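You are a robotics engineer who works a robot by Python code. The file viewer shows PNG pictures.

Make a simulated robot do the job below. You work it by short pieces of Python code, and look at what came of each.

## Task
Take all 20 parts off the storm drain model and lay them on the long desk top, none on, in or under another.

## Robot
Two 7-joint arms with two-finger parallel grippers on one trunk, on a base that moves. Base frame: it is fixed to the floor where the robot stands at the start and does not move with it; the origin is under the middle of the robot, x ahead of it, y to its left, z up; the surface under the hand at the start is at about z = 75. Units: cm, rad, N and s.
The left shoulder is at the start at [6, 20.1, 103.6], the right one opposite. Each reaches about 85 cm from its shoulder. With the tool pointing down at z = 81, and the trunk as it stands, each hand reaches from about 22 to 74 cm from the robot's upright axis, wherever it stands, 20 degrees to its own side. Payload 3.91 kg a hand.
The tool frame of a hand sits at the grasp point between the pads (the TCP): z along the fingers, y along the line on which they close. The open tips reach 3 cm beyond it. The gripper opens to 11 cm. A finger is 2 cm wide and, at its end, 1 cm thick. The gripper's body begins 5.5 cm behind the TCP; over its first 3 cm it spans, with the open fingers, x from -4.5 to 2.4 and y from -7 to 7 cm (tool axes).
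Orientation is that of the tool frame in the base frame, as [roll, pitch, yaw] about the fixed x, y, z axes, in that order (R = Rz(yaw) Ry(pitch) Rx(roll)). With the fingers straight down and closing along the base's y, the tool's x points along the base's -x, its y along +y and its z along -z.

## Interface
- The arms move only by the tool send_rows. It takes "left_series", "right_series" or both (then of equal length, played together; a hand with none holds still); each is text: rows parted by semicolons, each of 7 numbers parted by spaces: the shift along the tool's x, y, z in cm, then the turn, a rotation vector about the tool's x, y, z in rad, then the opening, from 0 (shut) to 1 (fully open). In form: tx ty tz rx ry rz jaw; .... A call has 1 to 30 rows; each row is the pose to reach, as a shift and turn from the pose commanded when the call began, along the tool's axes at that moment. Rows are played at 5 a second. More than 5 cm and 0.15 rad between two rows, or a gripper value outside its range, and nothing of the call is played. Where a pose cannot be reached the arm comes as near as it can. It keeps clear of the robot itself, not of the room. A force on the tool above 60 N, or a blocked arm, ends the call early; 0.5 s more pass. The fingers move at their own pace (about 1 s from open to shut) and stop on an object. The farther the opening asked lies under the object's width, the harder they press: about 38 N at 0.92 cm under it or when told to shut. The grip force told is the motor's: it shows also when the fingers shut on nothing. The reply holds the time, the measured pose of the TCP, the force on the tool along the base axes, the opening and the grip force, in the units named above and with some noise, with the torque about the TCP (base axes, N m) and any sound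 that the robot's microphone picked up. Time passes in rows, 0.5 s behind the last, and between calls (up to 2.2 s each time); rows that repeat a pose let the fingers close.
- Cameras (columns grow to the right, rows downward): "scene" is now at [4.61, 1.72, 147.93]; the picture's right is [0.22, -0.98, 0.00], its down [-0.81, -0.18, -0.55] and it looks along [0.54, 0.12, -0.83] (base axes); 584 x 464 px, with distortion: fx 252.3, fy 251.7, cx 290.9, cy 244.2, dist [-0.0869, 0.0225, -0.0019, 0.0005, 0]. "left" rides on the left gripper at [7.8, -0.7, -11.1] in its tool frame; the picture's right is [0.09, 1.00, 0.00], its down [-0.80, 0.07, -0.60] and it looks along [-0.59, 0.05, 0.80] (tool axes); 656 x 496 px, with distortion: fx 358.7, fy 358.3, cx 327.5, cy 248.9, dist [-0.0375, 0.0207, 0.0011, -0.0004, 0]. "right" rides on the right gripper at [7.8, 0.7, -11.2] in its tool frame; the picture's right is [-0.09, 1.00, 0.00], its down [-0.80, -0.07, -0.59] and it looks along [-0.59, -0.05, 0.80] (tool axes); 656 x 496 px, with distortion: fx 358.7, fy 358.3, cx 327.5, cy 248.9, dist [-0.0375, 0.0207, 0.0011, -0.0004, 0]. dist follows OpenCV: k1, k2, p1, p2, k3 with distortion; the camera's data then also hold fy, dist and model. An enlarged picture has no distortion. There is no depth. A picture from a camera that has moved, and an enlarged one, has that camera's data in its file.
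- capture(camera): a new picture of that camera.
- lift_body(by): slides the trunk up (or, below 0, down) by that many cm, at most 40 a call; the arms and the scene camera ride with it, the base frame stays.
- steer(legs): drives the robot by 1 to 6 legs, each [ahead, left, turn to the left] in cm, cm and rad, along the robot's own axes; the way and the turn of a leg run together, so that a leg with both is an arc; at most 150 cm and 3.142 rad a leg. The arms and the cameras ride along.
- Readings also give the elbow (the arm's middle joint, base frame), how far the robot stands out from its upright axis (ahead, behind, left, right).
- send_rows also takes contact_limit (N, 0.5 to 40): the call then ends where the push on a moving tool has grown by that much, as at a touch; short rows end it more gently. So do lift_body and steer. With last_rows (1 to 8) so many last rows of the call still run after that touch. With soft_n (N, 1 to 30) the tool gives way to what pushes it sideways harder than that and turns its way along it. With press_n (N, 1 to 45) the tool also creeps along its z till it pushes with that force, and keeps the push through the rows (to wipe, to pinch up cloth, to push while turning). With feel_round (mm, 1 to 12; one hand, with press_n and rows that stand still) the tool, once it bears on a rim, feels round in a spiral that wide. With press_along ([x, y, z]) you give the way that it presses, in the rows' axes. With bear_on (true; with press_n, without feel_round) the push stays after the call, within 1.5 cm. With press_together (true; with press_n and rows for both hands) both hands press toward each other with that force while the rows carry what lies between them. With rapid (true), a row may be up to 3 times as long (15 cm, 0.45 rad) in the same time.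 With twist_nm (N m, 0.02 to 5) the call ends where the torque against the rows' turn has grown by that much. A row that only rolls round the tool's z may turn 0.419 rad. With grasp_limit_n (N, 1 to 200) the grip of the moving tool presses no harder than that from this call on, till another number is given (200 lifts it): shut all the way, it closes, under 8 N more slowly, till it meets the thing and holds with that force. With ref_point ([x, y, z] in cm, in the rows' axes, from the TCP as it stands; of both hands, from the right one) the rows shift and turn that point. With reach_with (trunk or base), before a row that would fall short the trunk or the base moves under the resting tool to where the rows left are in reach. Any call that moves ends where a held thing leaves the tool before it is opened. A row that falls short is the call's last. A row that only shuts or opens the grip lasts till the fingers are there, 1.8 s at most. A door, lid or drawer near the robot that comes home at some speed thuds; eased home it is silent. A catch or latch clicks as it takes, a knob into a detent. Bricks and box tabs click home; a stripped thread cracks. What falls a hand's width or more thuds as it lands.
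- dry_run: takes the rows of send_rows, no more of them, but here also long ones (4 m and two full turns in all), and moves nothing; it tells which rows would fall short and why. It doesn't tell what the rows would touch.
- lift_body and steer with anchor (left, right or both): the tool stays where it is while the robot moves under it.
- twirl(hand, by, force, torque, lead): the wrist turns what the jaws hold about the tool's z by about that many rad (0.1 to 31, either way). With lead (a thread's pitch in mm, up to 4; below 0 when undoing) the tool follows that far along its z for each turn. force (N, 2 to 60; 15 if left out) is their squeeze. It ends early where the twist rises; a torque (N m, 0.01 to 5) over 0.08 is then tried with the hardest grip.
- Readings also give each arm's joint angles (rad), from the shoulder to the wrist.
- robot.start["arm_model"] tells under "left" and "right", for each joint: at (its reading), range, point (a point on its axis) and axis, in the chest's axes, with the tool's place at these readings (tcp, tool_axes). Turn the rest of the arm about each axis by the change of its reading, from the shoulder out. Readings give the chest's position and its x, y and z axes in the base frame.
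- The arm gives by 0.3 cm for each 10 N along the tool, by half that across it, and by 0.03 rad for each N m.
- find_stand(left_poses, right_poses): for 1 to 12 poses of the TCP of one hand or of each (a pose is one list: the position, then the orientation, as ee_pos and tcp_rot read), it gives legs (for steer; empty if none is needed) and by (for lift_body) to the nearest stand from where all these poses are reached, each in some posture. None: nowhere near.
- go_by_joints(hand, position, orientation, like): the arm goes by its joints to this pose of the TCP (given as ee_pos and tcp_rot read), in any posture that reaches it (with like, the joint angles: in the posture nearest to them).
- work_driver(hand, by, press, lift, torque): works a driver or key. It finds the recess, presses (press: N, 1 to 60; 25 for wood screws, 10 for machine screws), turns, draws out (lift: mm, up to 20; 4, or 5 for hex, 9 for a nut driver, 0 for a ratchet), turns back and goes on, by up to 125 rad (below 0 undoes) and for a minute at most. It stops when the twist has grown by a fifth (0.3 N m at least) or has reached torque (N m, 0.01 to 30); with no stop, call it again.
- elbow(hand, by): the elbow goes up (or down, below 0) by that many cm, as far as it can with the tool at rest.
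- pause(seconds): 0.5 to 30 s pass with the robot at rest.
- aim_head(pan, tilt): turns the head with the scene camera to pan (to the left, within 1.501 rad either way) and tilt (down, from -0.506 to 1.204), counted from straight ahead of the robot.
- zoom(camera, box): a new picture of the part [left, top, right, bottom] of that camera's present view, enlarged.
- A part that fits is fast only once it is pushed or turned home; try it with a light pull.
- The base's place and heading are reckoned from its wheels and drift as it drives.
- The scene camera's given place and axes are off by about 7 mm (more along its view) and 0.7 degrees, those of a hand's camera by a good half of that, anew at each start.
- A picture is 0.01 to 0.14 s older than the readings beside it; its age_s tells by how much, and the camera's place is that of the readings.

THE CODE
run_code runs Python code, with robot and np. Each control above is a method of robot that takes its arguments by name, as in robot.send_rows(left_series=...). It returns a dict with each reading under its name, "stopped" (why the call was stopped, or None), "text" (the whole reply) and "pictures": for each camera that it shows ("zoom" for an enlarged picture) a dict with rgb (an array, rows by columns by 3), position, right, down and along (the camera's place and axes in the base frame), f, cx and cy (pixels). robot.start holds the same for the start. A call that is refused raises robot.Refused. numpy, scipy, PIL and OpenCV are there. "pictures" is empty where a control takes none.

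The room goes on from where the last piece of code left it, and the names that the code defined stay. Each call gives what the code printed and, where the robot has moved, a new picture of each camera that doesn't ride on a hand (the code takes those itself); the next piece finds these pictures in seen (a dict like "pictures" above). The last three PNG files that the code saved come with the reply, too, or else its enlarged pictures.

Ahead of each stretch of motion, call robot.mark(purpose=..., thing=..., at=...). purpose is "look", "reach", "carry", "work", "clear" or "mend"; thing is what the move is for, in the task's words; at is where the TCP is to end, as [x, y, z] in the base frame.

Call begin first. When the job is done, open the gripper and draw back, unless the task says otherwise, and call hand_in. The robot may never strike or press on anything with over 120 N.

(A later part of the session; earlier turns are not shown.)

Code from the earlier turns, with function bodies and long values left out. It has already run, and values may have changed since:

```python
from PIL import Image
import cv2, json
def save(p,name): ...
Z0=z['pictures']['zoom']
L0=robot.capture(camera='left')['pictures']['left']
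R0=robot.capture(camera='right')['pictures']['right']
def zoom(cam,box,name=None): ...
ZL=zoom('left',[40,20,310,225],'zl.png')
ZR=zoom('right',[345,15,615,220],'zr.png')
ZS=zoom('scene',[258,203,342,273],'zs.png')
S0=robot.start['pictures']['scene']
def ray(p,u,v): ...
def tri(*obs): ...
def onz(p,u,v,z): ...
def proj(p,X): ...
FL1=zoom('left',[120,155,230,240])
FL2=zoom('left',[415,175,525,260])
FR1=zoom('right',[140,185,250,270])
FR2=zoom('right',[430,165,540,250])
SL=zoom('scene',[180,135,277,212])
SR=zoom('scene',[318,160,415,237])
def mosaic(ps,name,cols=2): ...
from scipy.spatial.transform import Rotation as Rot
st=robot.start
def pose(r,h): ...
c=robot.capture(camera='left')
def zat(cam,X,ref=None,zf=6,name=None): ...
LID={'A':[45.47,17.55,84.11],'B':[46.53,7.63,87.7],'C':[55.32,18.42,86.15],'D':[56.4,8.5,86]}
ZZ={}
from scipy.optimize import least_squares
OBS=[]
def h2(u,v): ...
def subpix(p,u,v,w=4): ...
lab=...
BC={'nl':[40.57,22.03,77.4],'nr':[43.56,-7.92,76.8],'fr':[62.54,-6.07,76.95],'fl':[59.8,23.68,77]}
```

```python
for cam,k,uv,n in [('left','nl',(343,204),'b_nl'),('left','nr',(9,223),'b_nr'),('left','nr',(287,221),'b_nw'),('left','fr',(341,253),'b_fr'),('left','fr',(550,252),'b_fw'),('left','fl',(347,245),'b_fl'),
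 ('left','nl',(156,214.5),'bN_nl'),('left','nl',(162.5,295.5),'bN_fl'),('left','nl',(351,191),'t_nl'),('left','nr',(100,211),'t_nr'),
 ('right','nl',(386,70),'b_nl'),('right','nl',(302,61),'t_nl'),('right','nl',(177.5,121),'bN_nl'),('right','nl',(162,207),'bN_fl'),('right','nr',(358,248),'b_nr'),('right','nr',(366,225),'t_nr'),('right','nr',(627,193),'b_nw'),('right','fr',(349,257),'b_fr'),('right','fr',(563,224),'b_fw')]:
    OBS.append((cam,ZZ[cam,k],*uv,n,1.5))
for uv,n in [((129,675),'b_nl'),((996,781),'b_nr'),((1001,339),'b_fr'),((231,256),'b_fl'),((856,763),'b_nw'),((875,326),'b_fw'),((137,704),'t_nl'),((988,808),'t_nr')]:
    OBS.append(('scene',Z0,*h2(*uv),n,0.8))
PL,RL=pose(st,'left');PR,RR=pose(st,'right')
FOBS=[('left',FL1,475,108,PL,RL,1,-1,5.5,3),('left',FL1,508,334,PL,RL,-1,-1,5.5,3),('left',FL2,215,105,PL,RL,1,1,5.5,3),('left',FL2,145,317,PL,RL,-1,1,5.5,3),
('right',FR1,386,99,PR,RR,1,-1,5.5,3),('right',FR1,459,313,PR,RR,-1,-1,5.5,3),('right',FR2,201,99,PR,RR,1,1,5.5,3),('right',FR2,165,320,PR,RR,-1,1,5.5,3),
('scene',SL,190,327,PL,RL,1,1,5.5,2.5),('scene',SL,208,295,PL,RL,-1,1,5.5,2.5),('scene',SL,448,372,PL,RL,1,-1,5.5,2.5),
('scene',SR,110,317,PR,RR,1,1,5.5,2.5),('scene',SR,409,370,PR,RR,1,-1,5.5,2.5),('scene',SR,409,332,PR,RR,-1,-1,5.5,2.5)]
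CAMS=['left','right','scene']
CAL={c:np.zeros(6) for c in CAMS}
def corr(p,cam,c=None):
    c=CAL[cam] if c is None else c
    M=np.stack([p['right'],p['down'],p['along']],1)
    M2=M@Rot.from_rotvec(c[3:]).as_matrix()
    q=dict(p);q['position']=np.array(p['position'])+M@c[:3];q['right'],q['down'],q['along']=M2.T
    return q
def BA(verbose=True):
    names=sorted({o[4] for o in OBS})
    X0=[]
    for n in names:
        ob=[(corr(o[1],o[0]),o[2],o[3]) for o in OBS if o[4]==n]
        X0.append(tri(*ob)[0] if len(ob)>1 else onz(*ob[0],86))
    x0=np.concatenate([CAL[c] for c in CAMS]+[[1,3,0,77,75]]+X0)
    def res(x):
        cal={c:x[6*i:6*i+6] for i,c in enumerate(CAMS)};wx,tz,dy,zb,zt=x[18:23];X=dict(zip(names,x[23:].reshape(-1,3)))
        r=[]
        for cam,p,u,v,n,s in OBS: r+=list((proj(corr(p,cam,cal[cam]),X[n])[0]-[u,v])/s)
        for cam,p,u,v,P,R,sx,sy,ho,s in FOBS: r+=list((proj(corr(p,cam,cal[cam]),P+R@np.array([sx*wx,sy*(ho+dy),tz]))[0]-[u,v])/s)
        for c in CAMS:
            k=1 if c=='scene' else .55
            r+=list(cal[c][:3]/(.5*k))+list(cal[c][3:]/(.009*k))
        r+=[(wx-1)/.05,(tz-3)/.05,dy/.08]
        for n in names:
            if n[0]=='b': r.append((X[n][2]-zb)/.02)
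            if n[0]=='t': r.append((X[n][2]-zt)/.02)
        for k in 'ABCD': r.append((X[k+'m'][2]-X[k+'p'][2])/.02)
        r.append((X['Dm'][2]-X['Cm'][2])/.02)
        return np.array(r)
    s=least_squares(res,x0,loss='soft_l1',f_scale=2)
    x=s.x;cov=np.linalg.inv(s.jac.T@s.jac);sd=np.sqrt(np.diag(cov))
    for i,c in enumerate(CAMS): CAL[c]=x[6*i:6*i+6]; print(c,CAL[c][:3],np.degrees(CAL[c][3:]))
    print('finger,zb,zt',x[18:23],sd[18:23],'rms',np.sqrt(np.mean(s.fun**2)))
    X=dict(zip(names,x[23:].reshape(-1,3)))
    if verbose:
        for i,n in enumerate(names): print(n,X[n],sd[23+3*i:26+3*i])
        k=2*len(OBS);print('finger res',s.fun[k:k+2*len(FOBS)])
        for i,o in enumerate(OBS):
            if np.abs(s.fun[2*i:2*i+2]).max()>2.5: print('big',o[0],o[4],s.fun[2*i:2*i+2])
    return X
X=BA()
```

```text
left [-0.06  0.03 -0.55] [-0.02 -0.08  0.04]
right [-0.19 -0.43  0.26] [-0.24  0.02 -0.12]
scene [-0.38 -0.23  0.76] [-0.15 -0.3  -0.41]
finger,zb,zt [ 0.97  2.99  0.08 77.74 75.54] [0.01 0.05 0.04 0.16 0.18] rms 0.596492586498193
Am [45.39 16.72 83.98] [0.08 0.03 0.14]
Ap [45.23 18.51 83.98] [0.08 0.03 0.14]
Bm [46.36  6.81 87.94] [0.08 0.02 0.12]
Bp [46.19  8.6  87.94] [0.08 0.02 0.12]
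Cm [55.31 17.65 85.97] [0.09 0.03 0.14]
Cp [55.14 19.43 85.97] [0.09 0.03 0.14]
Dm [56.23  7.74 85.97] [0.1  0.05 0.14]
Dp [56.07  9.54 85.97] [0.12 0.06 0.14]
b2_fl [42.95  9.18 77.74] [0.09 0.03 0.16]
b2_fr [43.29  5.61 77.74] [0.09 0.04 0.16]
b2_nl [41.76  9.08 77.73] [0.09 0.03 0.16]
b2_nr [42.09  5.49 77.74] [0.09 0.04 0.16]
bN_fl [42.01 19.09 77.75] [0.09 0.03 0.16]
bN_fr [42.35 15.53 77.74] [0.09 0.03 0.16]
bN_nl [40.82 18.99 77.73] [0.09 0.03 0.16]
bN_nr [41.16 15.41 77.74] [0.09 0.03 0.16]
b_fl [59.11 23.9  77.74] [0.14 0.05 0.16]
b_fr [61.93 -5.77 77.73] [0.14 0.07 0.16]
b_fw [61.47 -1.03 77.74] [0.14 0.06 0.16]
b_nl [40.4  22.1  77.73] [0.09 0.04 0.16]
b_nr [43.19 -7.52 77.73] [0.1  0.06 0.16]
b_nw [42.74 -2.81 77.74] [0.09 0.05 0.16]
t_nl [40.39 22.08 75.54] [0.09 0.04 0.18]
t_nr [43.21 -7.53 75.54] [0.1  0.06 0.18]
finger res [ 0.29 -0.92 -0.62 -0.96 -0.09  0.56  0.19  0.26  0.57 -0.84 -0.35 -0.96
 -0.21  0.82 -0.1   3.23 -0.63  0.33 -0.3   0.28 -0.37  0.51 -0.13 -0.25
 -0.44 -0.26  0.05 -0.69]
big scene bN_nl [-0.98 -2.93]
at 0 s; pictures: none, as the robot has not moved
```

```python
MH={k:(X[k+'m']+X[k+'p'])/2 for k in 'ABCD'};print(MH)
def circ(c,r,z,n=72):
    a=np.linspace(0,2*np.pi,n);return np.stack([c[0]+r*np.cos(a),c[1]+r*np.sin(a),np.full(n,z)],1)
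def draw(p,cam,curves,s=1,col=(255,0,0),dots=True):
    im=cv2.resize(p['rgb'],None,fx=s,fy=s,interpolation=cv2.INTER_CUBIC).copy();q=corr(p,cam)
    for c in curves:
        uv=(proj(q,c)+.5)*s-.5
        if dots:
            for u,v in uv:
                if abs(u)<5000 and abs(v)<5000: cv2.circle(im,(int(round(u)),int(round(v))),1,col,-1)
        else: cv2.polylines(im,[np.round(uv).astype(np.int32)],False,col,1,cv2.LINE_AA)
    return im
def fitc(c,obs):
    def f(x):
        return [np.linalg.norm(onz(corr(p,cam),u,v,x[1])[:2]-c[:2])-x[0] for cam,p,u,v in obs]
    s=least_squares(f,[2,c[2]-1]);return s.x[0],s.x[1]-c[2],s.fun
rA=ZZ['right','A'];lA=ZZ['left','A'];rB=ZZ['right','B'];lB=ZZ['left','B']
print('lidtop',fitc(MH['A'],[('right',rA,354,330),('right',rA,581,245),('right',rA,425,400),('left',lA,215,275),('left',lA,330,399)]))
print('lidbot',fitc(MH['A'],[('right',rA,329,320),('right',rA,490,164),('left',lA,300,176),('left',lA,423,297),('scene',ZS,*h2(215,595))]))
print('band top',fitc(MH['A'],[('right',rA,220,305),('right',rA,325,421),('right',rA,440,82),('left',lA,190,235),('left',lA,360,417),('scene',ZS,*h2(215,664))]))
print('band bot',fitc(MH['A'],[('right',rA,196,292),('right',rA,410,73),('left',lA,330,88),('left',lA,499,265),('scene',ZS,*h2(218,684))]))
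print('B band top',fitc(MH['B'],[('right',rB,209,285),('right',rB,340,430),('right',rB,551,210),('left',lB,153,200),('left',lB,499,300),('scene',ZS,*h2(645,622))]))
print('B band bot',fitc(MH['B'],[('right',rB,195,275),('right',rB,405,73),('left',lB,519,285),('left',lB,300,71),('scene',ZS,*h2(645,643))]))
print('B ring bot',fitc(MH['B'],[('right',rB,134,200),('right',rB,320,21),('left',lB,609,215),('left',lB,420,27),('scene',ZS,*h2(640,732))]))
```

```text
{'A': array([45.31, 17.61, 83.98]), 'B': array([46.27,  7.7 , 87.94]), 'C': array([55.22, 18.54, 85.97]), 'D': array([56.15,  8.64, 85.97])}
lidtop (np.float64(1.5709264603434456), np.float64(-0.06114066345065794), array([ 0.01,  0.02,  0.01, -0.01, -0.02]))
lidbot (np.float64(1.622376845305872), np.float64(-0.7028808946347453), array([ 0.  ,  0.  ,  0.02, -0.02, -0.  ]))
band top (np.float64(2.4898906550295417), np.float64(-2.3359470997397835), array([ 0.  , -0.  ,  0.01,  0.01, -0.01, -0.01]))
band bot (np.float64(2.5039849223274127), np.float64(-3.1825772492498174), array([-0.02,  0.01, -0.  , -0.  ,  0.01]))
B band top (np.float64(2.4945067737738302), np.float64(-2.31311301440293), array([ 0.  , -0.03, -0.  ,  0.02, -0.01,  0.01]))
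B band bot (np.float64(2.4980399344711497), np.float64(-3.166858030764274), array([-0.02,  0.01, -0.03,  0.02,  0.02]))
B ring bot (np.float64(2.5193804458572013), np.float64(-7.085698565724712), array([-0.01,  0.01, -0.  ,  0.  ,  0.  ]))
at 0 s; pictures: none, as the robot has not moved
```

```python
def topview(p,cam,z=75.5,xr=(20,120),yr=(-80,100),s=6,pts=None):
    q=corr(p,cam)
    xs=np.arange(xr[1],xr[0],-1/s);ys=np.arange(yr[1],yr[0],-1/s)
    G=np.stack(np.meshgrid(xs,ys,indexing='ij'),-1).reshape(-1,2);G=np.c_[G,np.full(len(G),z)]
    uv=proj(q,G).reshape(len(xs),len(ys),2).astype(np.float32)
    im=cv2.remap(p['rgb'],uv[...,0],uv[...,1],cv2.INTER_CUBIC)
    for x in range(int(np.ceil(xr[0]/10))*10,xr[1]+1,10):
        v=int((xr[1]-x)*s);cv2.line(im,(0,v),(im.shape[1],v),(255,120,120),1);cv2.putText(im,str(x),(2,v-2),0,.45,(255,0,0),1)
    for y in range(int(np.ceil(yr[0]/10))*10,yr[1]+1,10):
        u=int((yr[1]-y)*s);cv2.line(im,(u,0),(u,im.shape[0]),(255,120,120),1);cv2.putText(im,str(y),(u+2,12),0,.45,(255,0,0),1)
    return im
Image.fromarray(topview(S0,'scene')).save('a.png')
Image.fromarray(topview(R0,'right',xr=(20,90),yr=(-60,30),s=8)).save('b.png')
Image.fromarray(topview(L0,'left',xr=(20,90),yr=(-10,80),s=8)).save('c.png')
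```

```text
at 0 s; pictures: a.png, b.png, c.png
```

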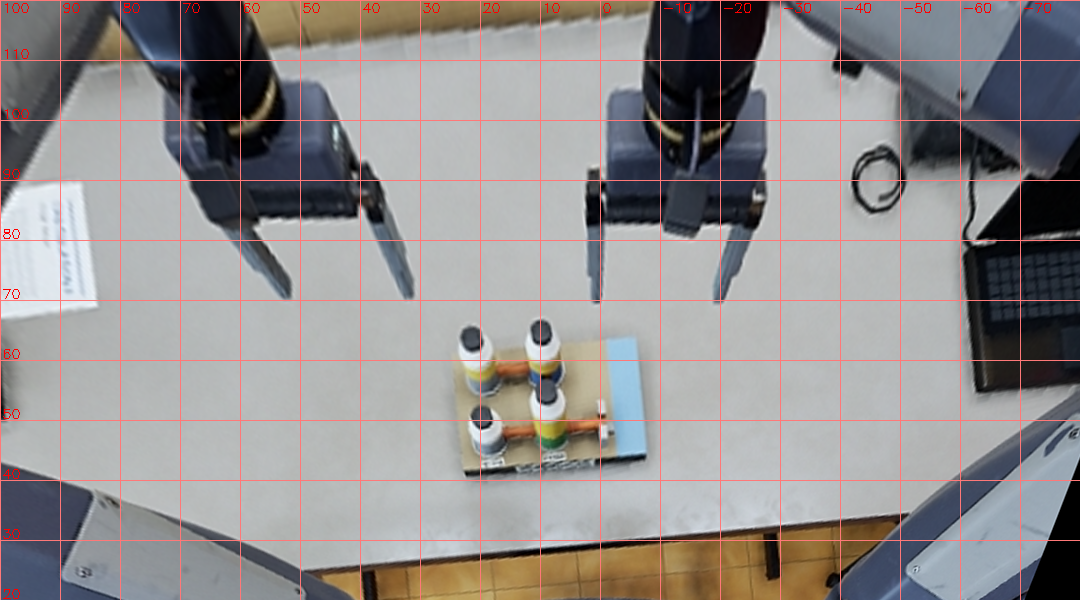

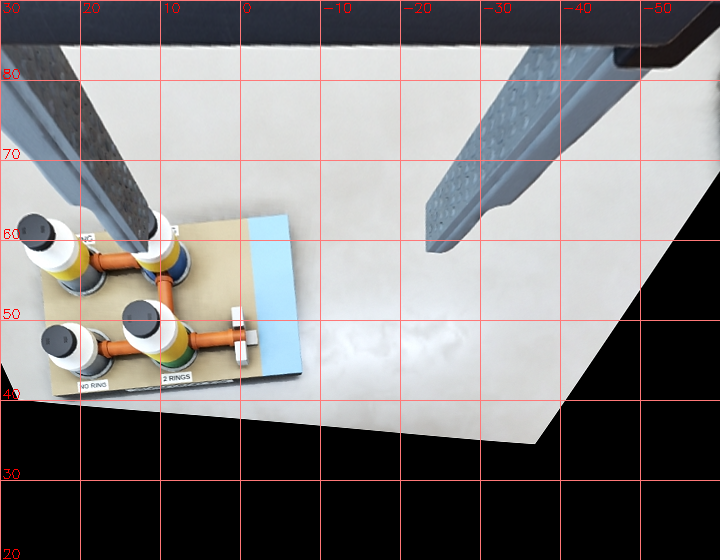

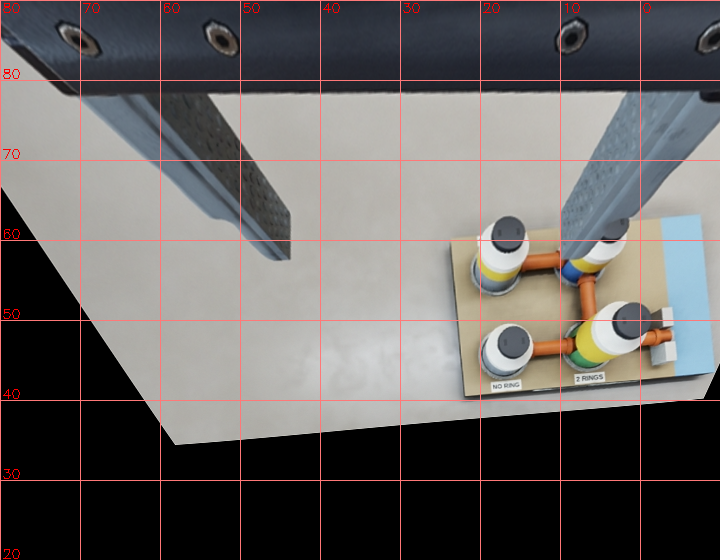

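```python
def Rdown(yaw): return Rot.from_euler('z',yaw).as_matrix()@np.diag([-1.,1,-1])
CMD={'left':dict(P=PL.copy(),R=RL.copy(),yaw=0.,jaw=1.),'right':dict(P=PR.copy(),R=RR.copy(),yaw=0.,jaw=1.)}
LAST=st
def rows_txt(h,poses):
    c=CMD[h];out=[]
    for P,yaw,jaw in poses:
        t=c['R'].T@(np.array(P)-c['P']);w=Rot.from_matrix(c['R'].T@Rdown(yaw)).as_rotvec()
        out.append(' '.join('%.4f'%v for v in (*t,*w,min(max(jaw,0),1))))
    return '; '.join(out)
def report(h,r):
    P,R=pose(r,h)
    print(h,'t',r['clock'],'pos',P,'err',P-CMD[h]['P'],'roterr(deg)',np.degrees(Rot.from_matrix(R@CMD[h]['R'].T).as_rotvec()),'F',r[h+'_contact_force'],'w',r[h+'_grip_width'],'g',r[h+'_grasp_force'],'stop',r['stopped'],[ (k,r[k]) for k in r if k not in st and k!='pictures'])
def play(h,poses,**kw):
    global LAST
    r=robot.send_rows(**{h+'_series':rows_txt(h,poses)},**kw);LAST=r
    P,yaw,jaw=poses[-1]
    CMD[h]=dict(P=np.array(P,float),R=Rdown(yaw),yaw=yaw,jaw=jaw)
    report(h,r)
    if r['stopped']:
        CMD[h]['P'],_=pose(r,h)
    return r
def path(wps,rad=3.,vmax=21.,acc=35.,v0=None,v1=None,d0=1.,d1=1.,tmin=0):
    wps=[np.array(w,float) for w in wps];pts=[wps[0]]
    for i in range(1,len(wps)-1):
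        a,b,c=wps[i-1:i+2];la=np.linalg.norm(a-b);lc=np.linalg.norm(c-b)
        rr=rad[i-1] if isinstance(rad,list) else (rad,rad)
        ra=min(rr[0],la*(1 if i==1 else .5));rc=min(rr[1],lc*(1 if i==len(wps)-2 else .5))
        p=b+(a-b)/la*ra;q=b+(c-b)/lc*rc
        pts+=[(1-t)**2*p+2*t*(1-t)*b+t*t*q for t in np.linspace(0,1,30)]
    pts=np.array(pts+[wps[-1]]);s=np.r_[0,np.cumsum(np.linalg.norm(np.diff(pts,axis=0),axis=1))]
    L=s[-1];ss=np.linspace(0,L,600);ds=ss[1]
    v=np.full(600,float(vmax))
    if v0: v[ss<d0]=v0
    if v1: v[ss>L-d1]=np.minimum(v[ss>L-d1],v1)
    v[0]=v[-1]=0
    for i in range(1,600): v[i]=min(v[i],np.sqrt(v[i-1]**2+2*acc*ds))
    for i in range(598,-1,-1): v[i]=min(v[i],np.sqrt(v[i+1]**2+2*acc*ds))
    t=np.r_[0,np.cumsum(2*ds/(v[1:]+v[:-1]))]
    n=int(np.ceil(max(t[-1],tmin)/.2));sk=np.interp(np.arange(1,n+1)/n*t[-1],t,ss)
    return np.stack([np.interp(sk,s,pts[:,j]) for j in range(3)],1),sk,L
def mk(h,wps,yaw=None,jaw=None,s0=0.,s1=0.,start=None,**kw):
    c=start or CMD[h];yaw=c['yaw'] if yaw is None else yaw;jaw=c['jaw'] if jaw is None else jaw
    vmax=kw.pop('vmax',21.)
    while True:
        P,sk,L=path([c['P']]+list(wps),vmax=vmax,**kw)
        i0=int(np.sum(sk<=s0+1e-9)) if s0>0 else 0;i1=int(np.sum(sk<L-s1-1e-6))+1
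        f=np.clip((np.arange(1,len(P)+1)-i0)/max(i1-i0,1),0,1)
        if abs(yaw-c['yaw'])/max(i1-i0,1)<0.14: break
        vmax*=.93
    return [(p,c['yaw']+(yaw-c['yaw'])*k,c['jaw']+(jaw-c['jaw'])*min(1,k*1.5)) for p,k in zip(P,f)]
T=MH['C'];tgt=T+[0,0,3-0.5]
robot.mark(purpose='reach',thing='lid of the far left manhole',at=list(map(float,tgt)))
ps=mk('left',[tgt+[0,0,7],tgt+[0,0,2.5]],jaw=5/11,rad=[(8,4)])
print(len(ps))
r=play('left',ps);print(r['text'],r['pictures'].keys())
L1=robot.capture(camera='left')['pictures']['left']
ZC=zat('left',T+[0,0,1],L1,3.2);ZA=zat('left',MH['A'],L1,4);ZD=zat('left',MH['D'],L1,4);ZB=zat('left',MH['B'],L1,4)
mosaic([ZC,ZA,ZD,L1],'a.png')
ZRC=zat('right',T+[0,0,1],None,5);ZSC=zat('scene',T+[0,0,1],None,6)
mosaic([ZRC,ZSC],'b.png')
```

```text
9
left t 2.8 pos [55.3  18.51 90.9 ] err [ 0.08 -0.03 -0.07] roterr(deg) [ 0.21 -0.17  0.15] F [-0.5, 0.9, -0.2] w 5.03 g 0.1 stop None [("left joints allow a turn about the tool's z of", [3.665, -3.491])]
clock: 2.8
left_ee_pos: [55.3, 18.51, 90.9]
left_tcp_rot: [3.138, 0.003, -3.139]
left_contact_force: [-0.5, 0.9, -0.2]
left_ft_torque: [-0.01, 0.02, -0.01]
left_grip_width: 5.03
left_grasp_force: 0.1
left_joint angles: [-0.096, 0.759, -0.01, 1.41, -0.403, 1.037, 0.307]
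left_elbow: [29.33, 26.64, 127.33]
right_ee_pos: [44.43, -4.84, 107.54]
right_tcp_rot: [3.14, -0.001, 3.14]
right_contact_force: [0.1, -0.6, 0.4]
right_ft_torque: [-0.05, -0.03, 0.01]
right_grip_width: 11.0
right_grasp_force: 0.1
right_joint angles: [-0.18, 0.527, 0.525, 1.492, -0.532, 1.442, 0.812]
right_elbow: [22.8, -27.41, 132.2]
left joints allow a turn about the tool's z of: [3.665, -3.491]
trunk travel left (down, up): [-48.0, 11.0]
robot x, y, heading: [0.12, 0.08, 0.0]
stands out: [60.1, 28.7, 33.1, 35.0]
chest position: [0.24, -0.06, 103.59]
chest axes: [[1.0, 0.0, -0.0022], [0.0, 1.0, -0.0002], [0.0022, 0.0002, 1.0]]
head pan, tilt: [0.222, 0.983] dict_keys([])
a.png 502 656
b.png 502 656
at 3 s; pictures: scene, a.png, b.png
```

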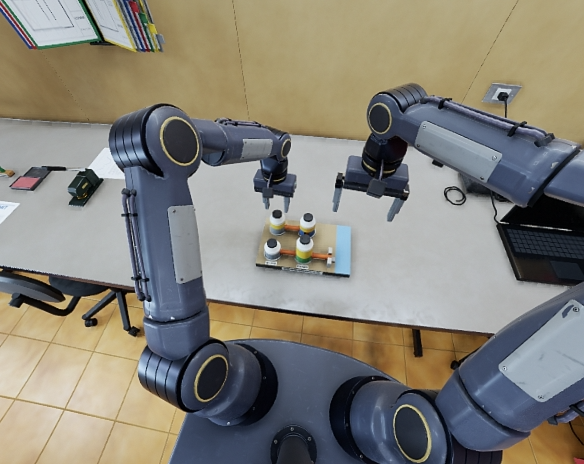

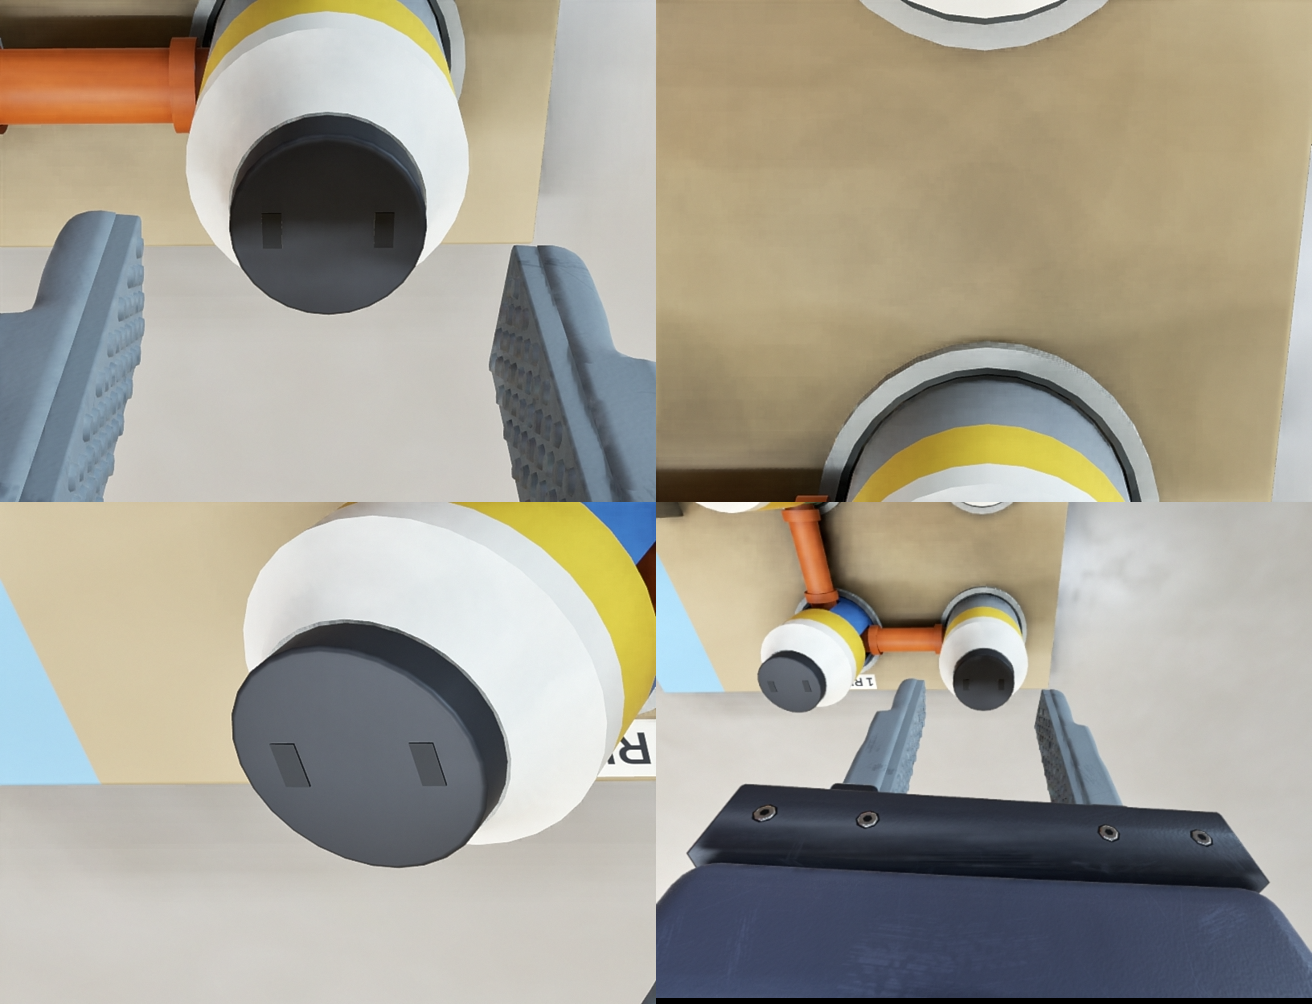

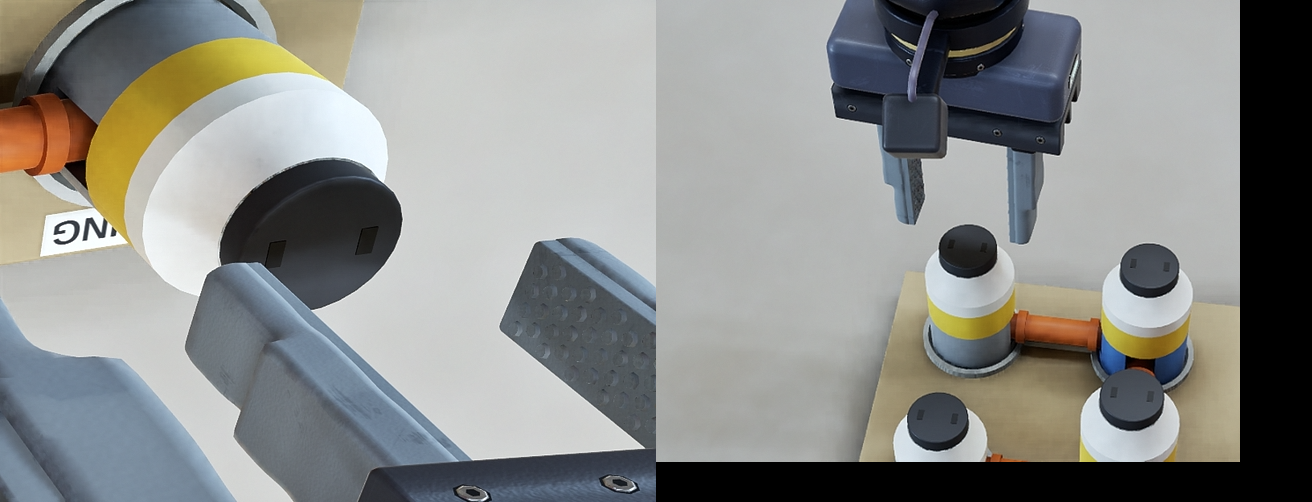

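```python
def camM(p): return np.stack([p['right'],p['down'],p['along']],1)
MOUNT={'left':(RL.T@(L0['position']-PL),RL.T@camM(L0)),'right':(RR.T@(R0['position']-PR),RR.T@camM(R0))}
def hpose(p,h):
    t,M=MOUNT[h];R=camM(p)@M.T;return p['position']-R@t,R
P1,R1=hpose(L1,'left');print(P1,pose(r,'left')[0],Rot.from_matrix(R1@pose(r,'left')[1].T).as_rotvec()*57.3, ZRC['position'],R0['position'],ZSC['position'])
OBS+=[('left',ZC,272,231,'Cm',1.5),('left',ZC,384.5,230.5,'Cp',1.5),('left',ZD,290.5,263.5,'Dm',2),('left',ZD,428,262.5,'Dp',2),('left',ZD,101,282,'b_fw',2),('left',ZC,535,243,'b_fl',2),
('right',ZRC,276,254,'Cm',1.5),('right',ZRC,367.5,240.5,'Cp',1.5),('scene',ZSC,295,245,'Cp',1),('scene',ZSC,328.5,248,'Cm',1),('scene',ZSC,476.5,263.5,'Dp',1),('scene',ZSC,510.5,267,'Dm',1)]
ho=2.51
FOBS+=[('left',ZC,140,215,P1,R1,1,-1,ho,2),('left',ZC,514,245,P1,R1,1,1,ho,2),('left',ZC,489,367,P1,R1,-1,1,ho,3),('right',ZRC,537,240,P1,R1,1,1,ho,2),('right',ZRC,498,327,P1,R1,-1,1,ho,2),('scene',ZSC,260,224,P1,R1,1,1,ho,2),('scene',ZSC,354,242,P1,R1,1,-1,ho,2)]
X=BA();MH={k:(X[k+'m']+X[k+'p'])/2 for k in 'ABCD'};print(MH)
print([np.linalg.norm((MH[a]-MH[b])[:2]) for a,b in ('AB','AC','BD','CD')])
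```

```text
[55.23 18.34 91.05] [55.3  18.51 90.9 ] [ 0.1   0.02 -0.12] [ 36.5   -4.22 118.8 ] [ 36.47  -4.23 118.76] [  4.67   1.69 147.93]
left [-0.03 -0.05 -0.45] [-0.26 -0.17  0.11]
right [-0.1  -0.47  0.3 ] [-0.38 -0.29 -0.11]
scene [-0.69 -0.19  0.73] [-0.13 -0.01 -0.34]
finger,zb,zt [ 0.97  2.99  0.06 77.47 75.22] [0.01 0.05 0.02 0.08 0.1 ] rms 0.6289382138235904
Am [45.55 16.69 83.75] [0.04 0.02 0.08]
Ap [45.39 18.48 83.75] [0.04 0.02 0.08]
Bm [46.48  6.76 87.77] [0.04 0.02 0.08]
Bp [46.31  8.55 87.77] [0.04 0.02 0.08]
Cm [55.49 17.59 85.78] [0.04 0.02 0.07]
Cp [55.32 19.38 85.78] [0.04 0.02 0.07]
Dm [56.41  7.65 85.79] [0.04 0.03 0.07]
Dp [56.23  9.45 85.79] [0.04 0.03 0.08]
b2_fl [43.1   9.12 77.47] [0.04 0.03 0.08]
b2_fr [43.44  5.54 77.47] [0.04 0.03 0.08]
b2_nl [41.92  9.02 77.46] [0.04 0.03 0.08]
b2_nr [42.23  5.42 77.47] [0.04 0.03 0.08]
bN_fl [42.19 19.07 77.48] [0.04 0.03 0.08]
bN_fr [42.52 15.49 77.47] [0.04 0.03 0.08]
bN_nl [40.99 18.96 77.46] [0.04 0.03 0.08]
bN_nr [41.32 15.38 77.47] [0.04 0.03 0.08]
b_fl [59.41 23.86 77.47] [0.05 0.04 0.08]
b_fr [62.18 -5.97 77.47] [0.06 0.04 0.08]
b_fw [61.73 -1.2  77.47] [0.06 0.03 0.08]
b_nl [40.58 22.08 77.45] [0.04 0.03 0.08]
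b_nr [43.31 -7.65 77.46] [0.05 0.04 0.08]
b_nw [42.87 -2.92 77.47] [0.05 0.03 0.08]
t_nl [40.58 22.07 75.22] [0.04 0.03 0.1 ]
t_nr [43.34 -7.68 75.23] [0.05 0.04 0.1 ]
finger res [-0.71 -0.39 -1.26 -0.36  0.61  0.41  0.8   0.25  0.9  -0.77  0.22 -1.12
 -0.31  0.44  0.02  2.94 -0.7   0.3  -0.45  0.28 -0.55  0.42  0.13 -0.37
 -0.94 -0.58 -0.52 -0.92  0.32 -0.02 -0.62 -0.22 -0.01 -1.69 -0.77  0.3
 -0.16  0.57 -0.19  0.69 -0.07  0.31]
big scene bN_nl [-0.81 -2.89]
big scene t_nr [-2.56  0.57]
{'A': array([45.47, 17.58, 83.75]), 'B': array([46.39,  7.66, 87.77]), 'C': array([55.41, 18.48, 85.78]), 'D': array([56.32,  8.55, 85.79])}
[np.float64(9.969277400093882), np.float64(9.974065115681993), np.float64(9.966011740862358), np.float64(9.973545915339662)]
at 3 s; pictures: none, as the robot has not moved
```

```python
L2=robot.capture(camera='left')['pictures']['left']
for p in (L1,ZC,ZA,ZD,ZB,L2): print(hpose(p,'left')[0],p['position'],p['age_s'])
ZC2=zat('left',T+[0,0,1],L2,3.2)
def fing(P,R,w):
    return [np.array([P+R@np.array([x,s*(w/2+.06),z]) for x,z in ((.97,0),(.97,3),(-.97,3),(-.97,0))]) for s in (-1,1)]
T=MH['C'];P2,R2=hpose(ZC2,'left')
im=draw(ZC2,'left',[circ(T,1.6,T[2]-.03),circ(T,2.5,T[2]-2.33)]+fing(P2,R2,5.02),s=2,dots=False)
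Image.fromarray(im).save('a.png')
```

```text
[55.23 18.34 91.05] [ 47.51  17.76 102.02] 0.034
[55.23 18.34 91.05] [ 47.51  17.76 102.02] 0.034
[55.23 18.34 91.05] [ 47.51  17.76 102.02] 0.034
[55.23 18.34 91.05] [ 47.51  17.76 102.02] 0.034
[55.23 18.34 91.05] [ 47.51  17.76 102.02] 0.034
[55.23 18.34 91.05] [ 47.51  17.76 102.02] 0.034
at 3 s; pictures: a.png
```

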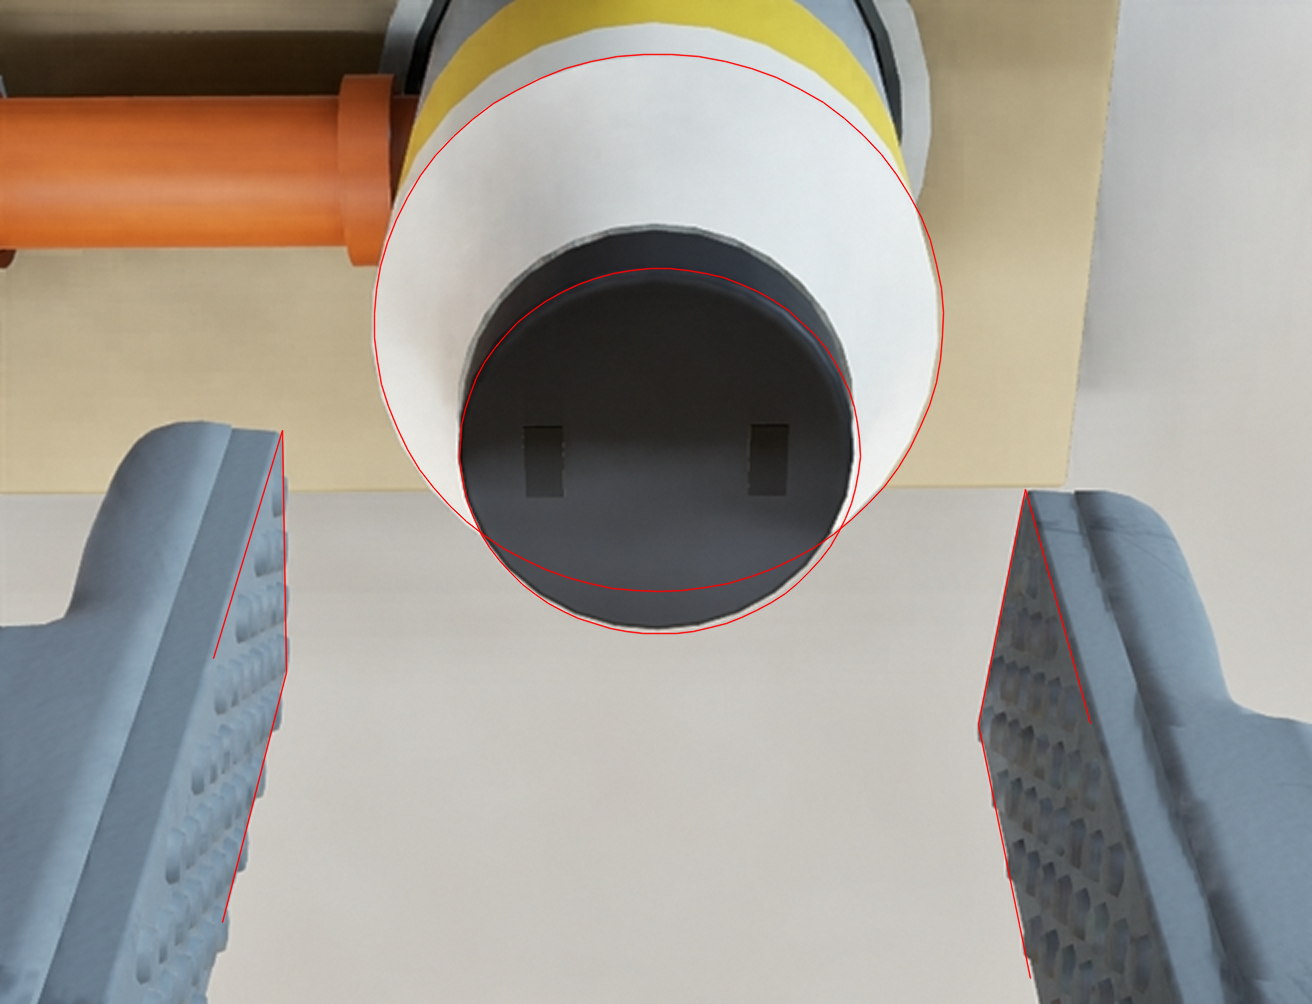

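```python
FOFF={'left':np.zeros(3),'right':np.zeros(3)}
FOBS=[f+(('left' if f[4][1]>10 else 'right'),) for f in FOBS]
def BA(verbose=True):
    names=sorted({o[4] for o in OBS})
    X0=[]
    for n in names:
        ob=[(corr(o[1],o[0]),o[2],o[3]) for o in OBS if o[4]==n]
        X0.append(tri(*ob)[0] if len(ob)>1 else onz(*ob[0],86))
    x0=np.concatenate([CAL[c] for c in CAMS]+[[1,3,0,77,75],FOFF['left'],FOFF['right']]+X0)
    def res(x):
        cal={c:x[6*i:6*i+6] for i,c in enumerate(CAMS)};wx,tz,dy,zb,zt=x[18:23];fo={'left':x[23:26],'right':x[26:29]};X=dict(zip(names,x[29:].reshape(-1,3)))
        r=[]
        for cam,p,u,v,n,s in OBS: r+=list((proj(corr(p,cam,cal[cam]),X[n])[0]-[u,v])/s)
        for cam,p,u,v,P,R,sx,sy,ho,s,h in FOBS: r+=list((proj(corr(p,cam,cal[cam]),P+R@(fo[h]+np.array([sx*wx,sy*(ho+dy),tz])))[0]-[u,v])/s)
        for c in CAMS:
            k=1 if c=='scene' else .55
            r+=list(cal[c][:3]/(.5*k))+list(cal[c][3:]/(.009*k))
        r+=[(wx-1)/.05,(tz-3)/.002,dy/.08]+list(x[23:29]/.15)
        for n in names:
            if n[0]=='b': r.append((X[n][2]-zb)/.02)
            if n[0]=='t': r.append((X[n][2]-zt)/.02)
        for k in 'ABCD': r.append((X[k+'m'][2]-X[k+'p'][2])/.02)
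        r.append((X['Dm'][2]-X['Cm'][2])/.02)
        return np.array(r)
    s=least_squares(res,x0,loss='soft_l1',f_scale=2)
    x=s.x;cov=np.linalg.inv(s.jac.T@s.jac);sd=np.sqrt(np.diag(cov))
    for i,c in enumerate(CAMS): CAL[c]=x[6*i:6*i+6]; print(c,CAL[c][:3],np.degrees(CAL[c][3:]))
    FOFF['left']=x[23:26];FOFF['right']=x[26:29]
    print('finger,zb,zt',x[18:23],sd[18:23],FOFF,'rms',np.sqrt(np.mean(s.fun**2)))
    X=dict(zip(names,x[29:].reshape(-1,3)))
    if verbose:
        k=2*len(OBS);print('finger res',s.fun[k:k+2*len(FOBS)])
        for i,o in enumerate(OBS):
            if np.abs(s.fun[2*i:2*i+2]).max()>2.: print('big',o[0],o[4],s.fun[2*i:2*i+2])
    return X
X=BA();MH={k:(X[k+'m']+X[k+'p'])/2 for k in 'ABCD'};print(MH)
print([np.linalg.norm((MH[a]-MH[b])[:2]) for a,b in ('AB','AC','BD','CD')])
def tpose(h,p=None):
    p=p or robot.capture(camera=h)['pictures'][h]
    P,R=hpose(p,h);return P+R@FOFF[h],R
P,R=tpose('left');print('tip rel lid',P+3*R[:,2]-MH['C'])
```

```text
left [ 0.07  0.09 -0.5 ] [-0.22 -0.18  0.15]
right [-0.27 -0.51  0.21] [-0.56 -0.1   0.04]
scene [-0.54 -0.01  0.47] [ 0.05 -0.15 -0.3 ]
finger,zb,zt [ 0.98  3.    0.09 77.44 75.21] [0.01 0.   0.02 0.12 0.13] {'left': array([-0.14,  0.12, -0.01]), 'right': array([ 0.03, -0.11, -0.03])} rms 0.5531048820885042
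finger res [ 0.08  0.02 -0.52 -0.13 -0.06  0.38  0.29  0.1   0.26 -0.47 -0.22 -0.8
 -0.14 -0.32  0.09  2.13 -0.52  0.17 -0.26  0.22 -0.66  0.05  0.27  0.18
 -0.53 -0.15 -0.12 -0.5   0.06  0.18 -0.34 -0.1   0.21 -1.7  -0.38  0.35
  0.13  0.47 -0.59  0.61 -0.21  0.2 ]
big scene bN_nl [-0.78 -2.97]
big scene t_nr [-2.51  0.38]
{'A': array([45.55, 17.67, 83.74]), 'B': array([46.47,  7.69, 87.73]), 'C': array([55.53, 18.58, 85.79]), 'D': array([56.44,  8.6 , 85.8 ])}
[np.float64(10.026694713690395), np.float64(10.021613151376876), np.float64(10.00730655723694), np.float64(10.024122441253724)]
tip rel lid [-0.15 -0.11  2.27]
at 3 s; pictures: none, as the robot has not moved
```

```python
P,R=tpose('left');d=MH['C']+[0,0,-.52]-(P+3*R[:,2])
ps=mk('left',[CMD['left']['P']+d],vmax=6)
r=play('left',ps)
P,R=tpose('left');e=P+3*R[:,2]-MH['C'];print('tip rel lid',e,'true-read',P-pose(r,'left')[0])
if abs(e[2]+.5)<.13 and abs(e[1])<.2:
    c=CMD['left']
    r=play('left',[(c['P'],c['yaw'],2.2/11)],grasp_limit_n=12)
    P,R=tpose('left');print('tip rel lid',P+3*R[:,2]-MH['C'],'true-read',P-pose(r,'left')[0])
T=MH['C']
mosaic([zat('left',T,None,3.2),zat('right',T,None,6),zat('scene',T,None,6)],'a.png')
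```

```text
left t 3.9 pos [55.39 18.67 88.2 ] err [0.02 0.02 0.02] roterr(deg) [ 0.21 -0.17  0.15] F [0.0, -0.2, -0.3] w 5.03 g 0.1 stop None [("left joints allow a turn about the tool's z of", [3.665, -3.665])]
tip rel lid [ 0.03  0.1  -0.44] true-read [ 0.16 -0.01  0.15]
left t 5.9 pos [55.36 18.67 88.21] err [-0.01  0.02  0.03] roterr(deg) [0.09 0.23 0.15] F [0.1, 0.7, -0.1] w 3.06 g 10.8 stop None [('left_mean force', [-0.07, 0.12, 0.31]), ('right_mean force', [0.16, -0.03, -0.04]), ("left joints allow a turn about the tool's z of", [3.665, -3.665])]
tip rel lid [-0.05  0.08 -0.41] true-read [ 0.13 -0.02  0.17]
a.png 502 656
at 6 s; pictures: scene, a.png
```

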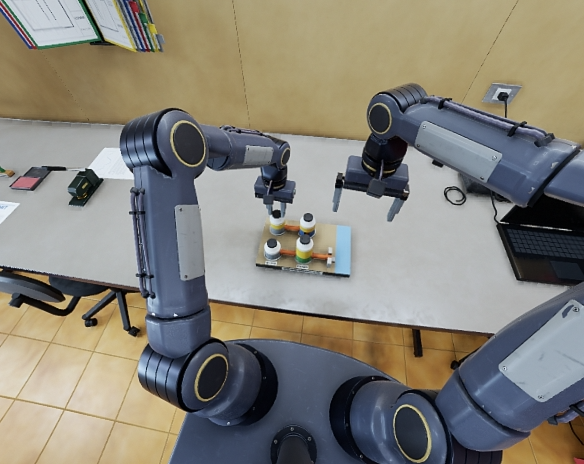

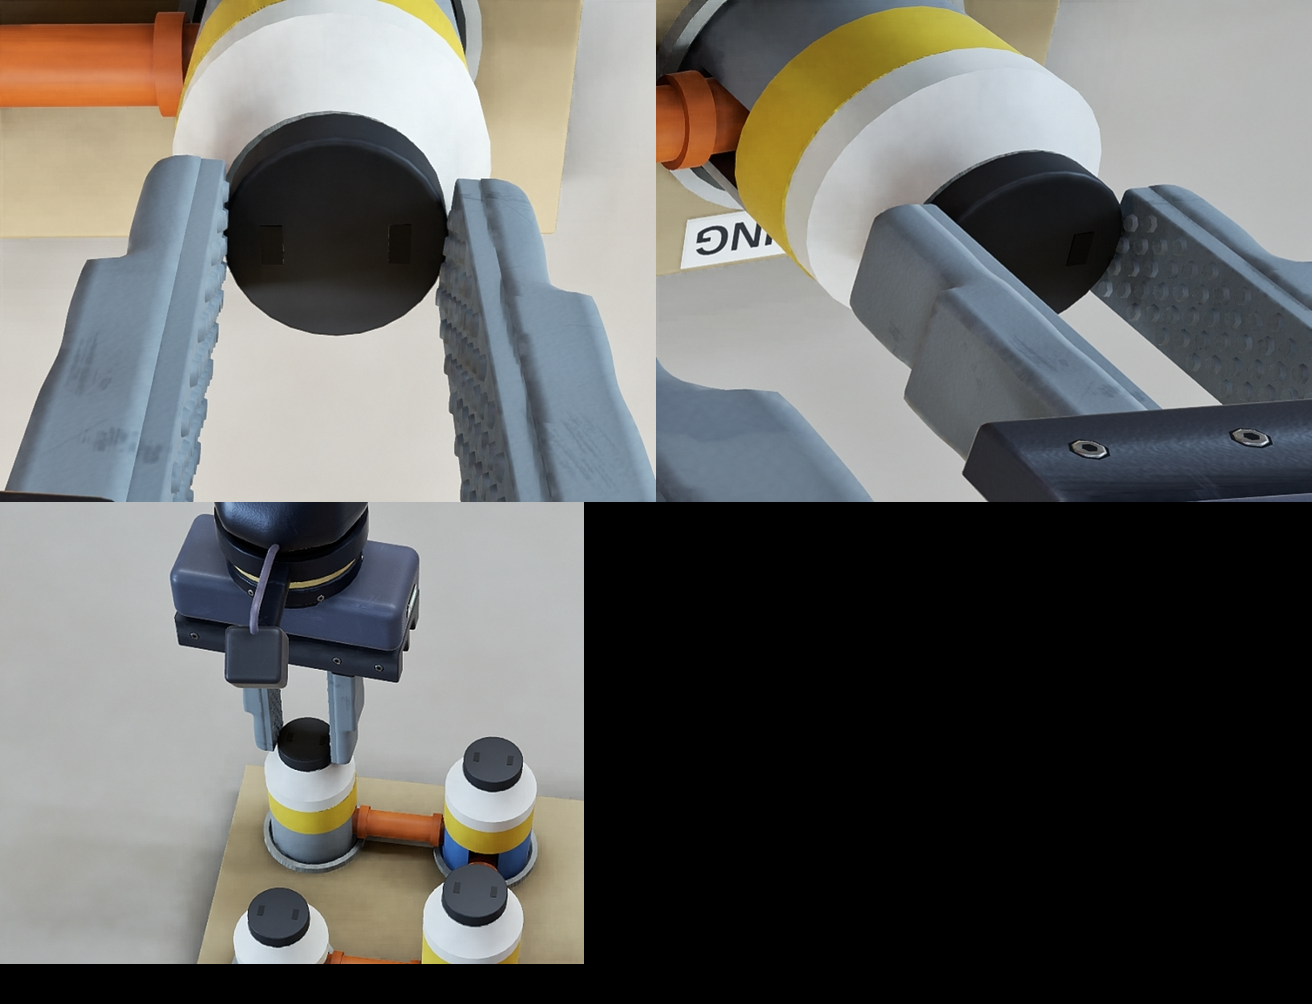

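```python
robot.mark(purpose='carry',thing='lid of the far left manhole',at=[54,50,78.9])
r=play('left',mk('left',[CMD['left']['P']+[0,0,2.6]],vmax=8,v0=3.5))
T=MH['C']
a1,a2,a3=zat('left',T+[0,0,1],None,3.2),zat('right',T,None,6),zat('scene',T,None,6)
mosaic([a1,a2,a3],'a.png')
```

```text
left t 7.2 pos [55.21 18.66 90.9 ] err [-0.16  0.01  0.12] roterr(deg) [0.09 0.23 0.15] F [0.1, 0.5, -0.1] w 3.06 g 9.7 stop None [("left joints allow a turn about the tool's z of", [3.665, -3.491])]
a.png 502 656
at 7 s; pictures: scene, a.png
```

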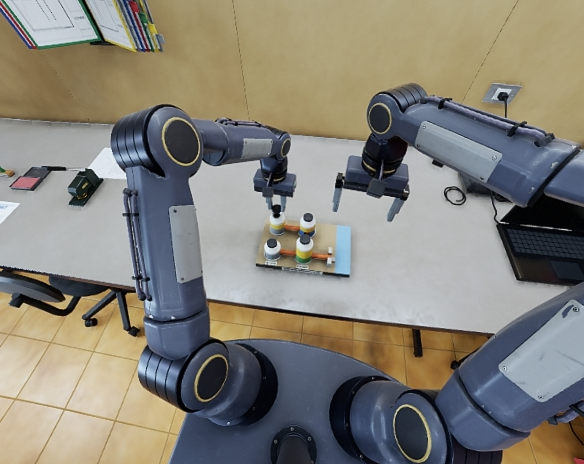

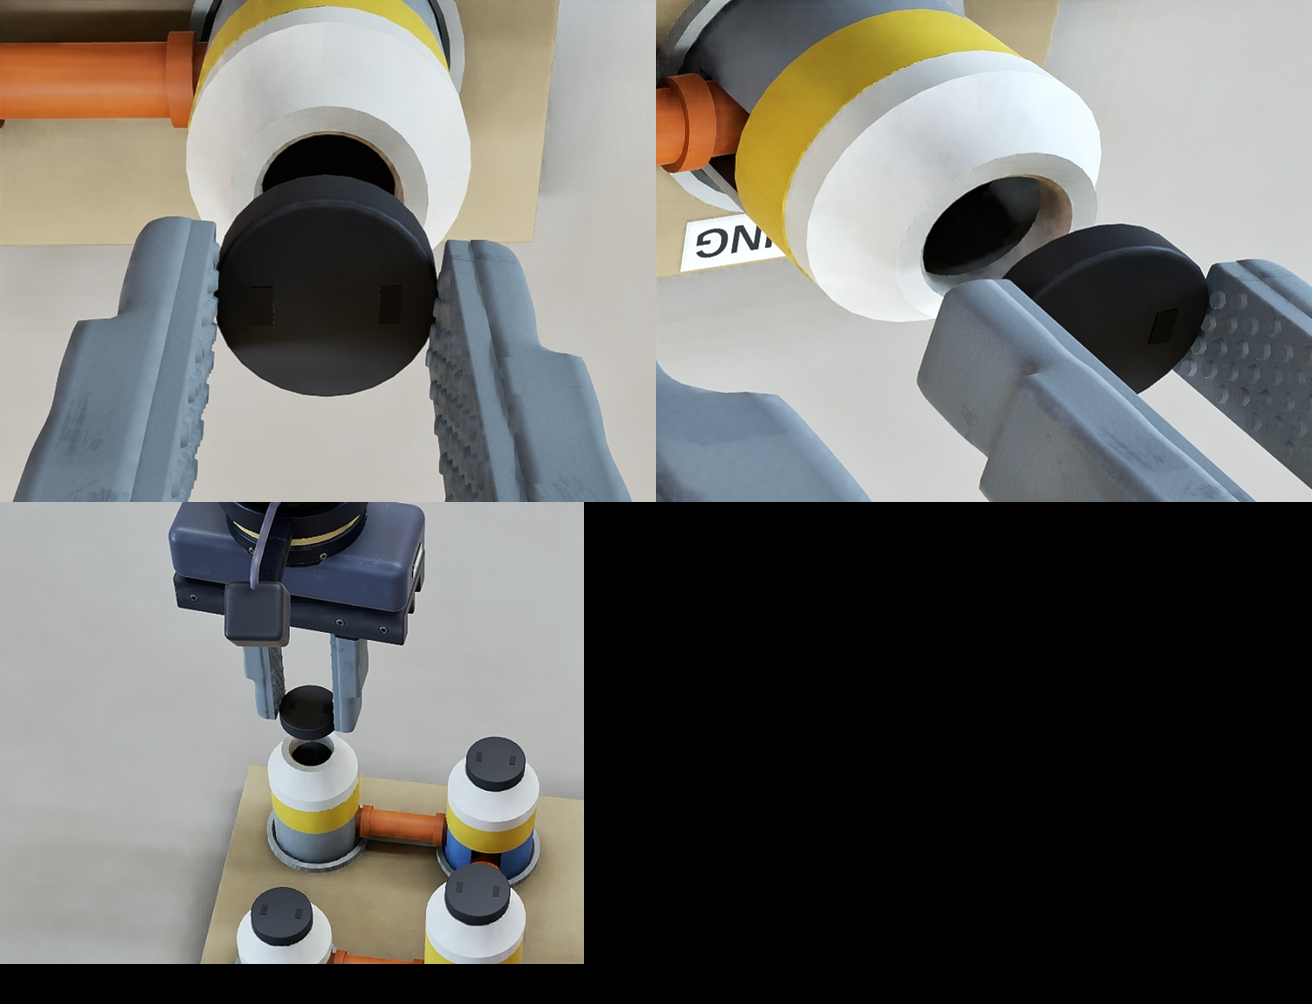

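```python
c=CMD['left']['P']
ps=mk('left',[[54,50,c[2]+.5],[54,50,79.6]],rad=[(16,9)],v1=6,d1=1.2)
print(len(ps));r=play('left',ps)
print(tpose('left')[0])
def feel(h,depth,step=.2,lim=2.5):
    c=CMD[h];n=int(np.ceil(depth/step))
    r=play(h,[(c['P']-[0,0,step*(i+1)],c['yaw'],c['jaw']) for i in range(n)],contact_limit=lim)
    print('true',tpose(h)[0]);return r
if not r['stopped']:
    r=feel('left',1.6);print(r['text'])
T=np.array([54,50,76])
mosaic([zat('left',T,None,3.2),zat('scene',T,None,6)],'a.png')
```

```text
13
left t 10.7 pos [53.96 49.97 79.54] err [-0.04 -0.03 -0.06] roterr(deg) [-0.03 -0.06 -0.03] F [-0.3, -0.5, -1.0] w 3.06 g 10.4 stop None [("left joints allow a turn about the tool's z of", [2.793, -3.84])]
[54.21 49.89 79.58]
left t 12.1 pos [53.95 49.95 78.95] err [-0.05 -0.05  0.95] roterr(deg) [-0.03 -0.06 -0.03] F [-0.4, 0.1, 0.7] w 3.06 g 10.5 stop stopped in row 5 (left hand): the force on the tool changed by as much as was asked; the commanded pose now lies on the row's line, as far along as the tool got [("left joints allow a turn about the tool's z of", [2.793, -3.84]), ('stopped in row 5 (left hand)', "the force on the tool changed by as much as was asked; the commanded pose now lies on the row's line, as far along as the tool got")]
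true [54.18 49.95 79.22]
clock: 12.1
left_ee_pos: [53.95, 49.95, 78.95]
left_tcp_rot: [-3.141, 0.001, 3.141]
left_contact_force: [-0.4, 0.1, 0.7]
left_ft_torque: [0.01, 0.02, 0.0]
left_grip_width: 3.06
left_grasp_force: 10.5
left_joint angles: [0.531, 0.956, -0.04, 1.04, -0.318, 0.977, -0.394]
left_elbow: [29.62, 40.06, 116.89]
right_ee_pos: [44.37, -4.7, 107.4]
right_tcp_rot: [3.142, -0.001, -3.141]
right_contact_force: [0.0, -0.5, 0.0]
right_ft_torque: [0.04, -0.01, 0.0]
right_grip_width: 11.0
right_grasp_force: 0.1
right_joint angles: [-0.18, 0.529, 0.525, 1.492, -0.532, 1.443, 0.812]
right_elbow: [23.01, -27.05, 132.2]
left joints allow a turn about the tool's z of: [2.793, -3.84]
trunk travel left (down, up): [-48.0, 11.0]
robot x, y, heading: [0.12, 0.08, 0.0]
stands out: [59.3, 28.7, 55.6, 34.9]
chest position: [0.28, 0.09, 103.55]
chest axes: [[1.0, 0.0, -0.0022], [0.0, 1.0, -0.0009], [0.0022, 0.0009, 1.0]]
head pan, tilt: [0.222, 0.983]
stopped in row 5 (left hand): the force on the tool changed by as much as was asked; the commanded pose now lies on the row's line, as far along as the tool got
a.png 502 656
at 12 s; pictures: scene, a.png
```

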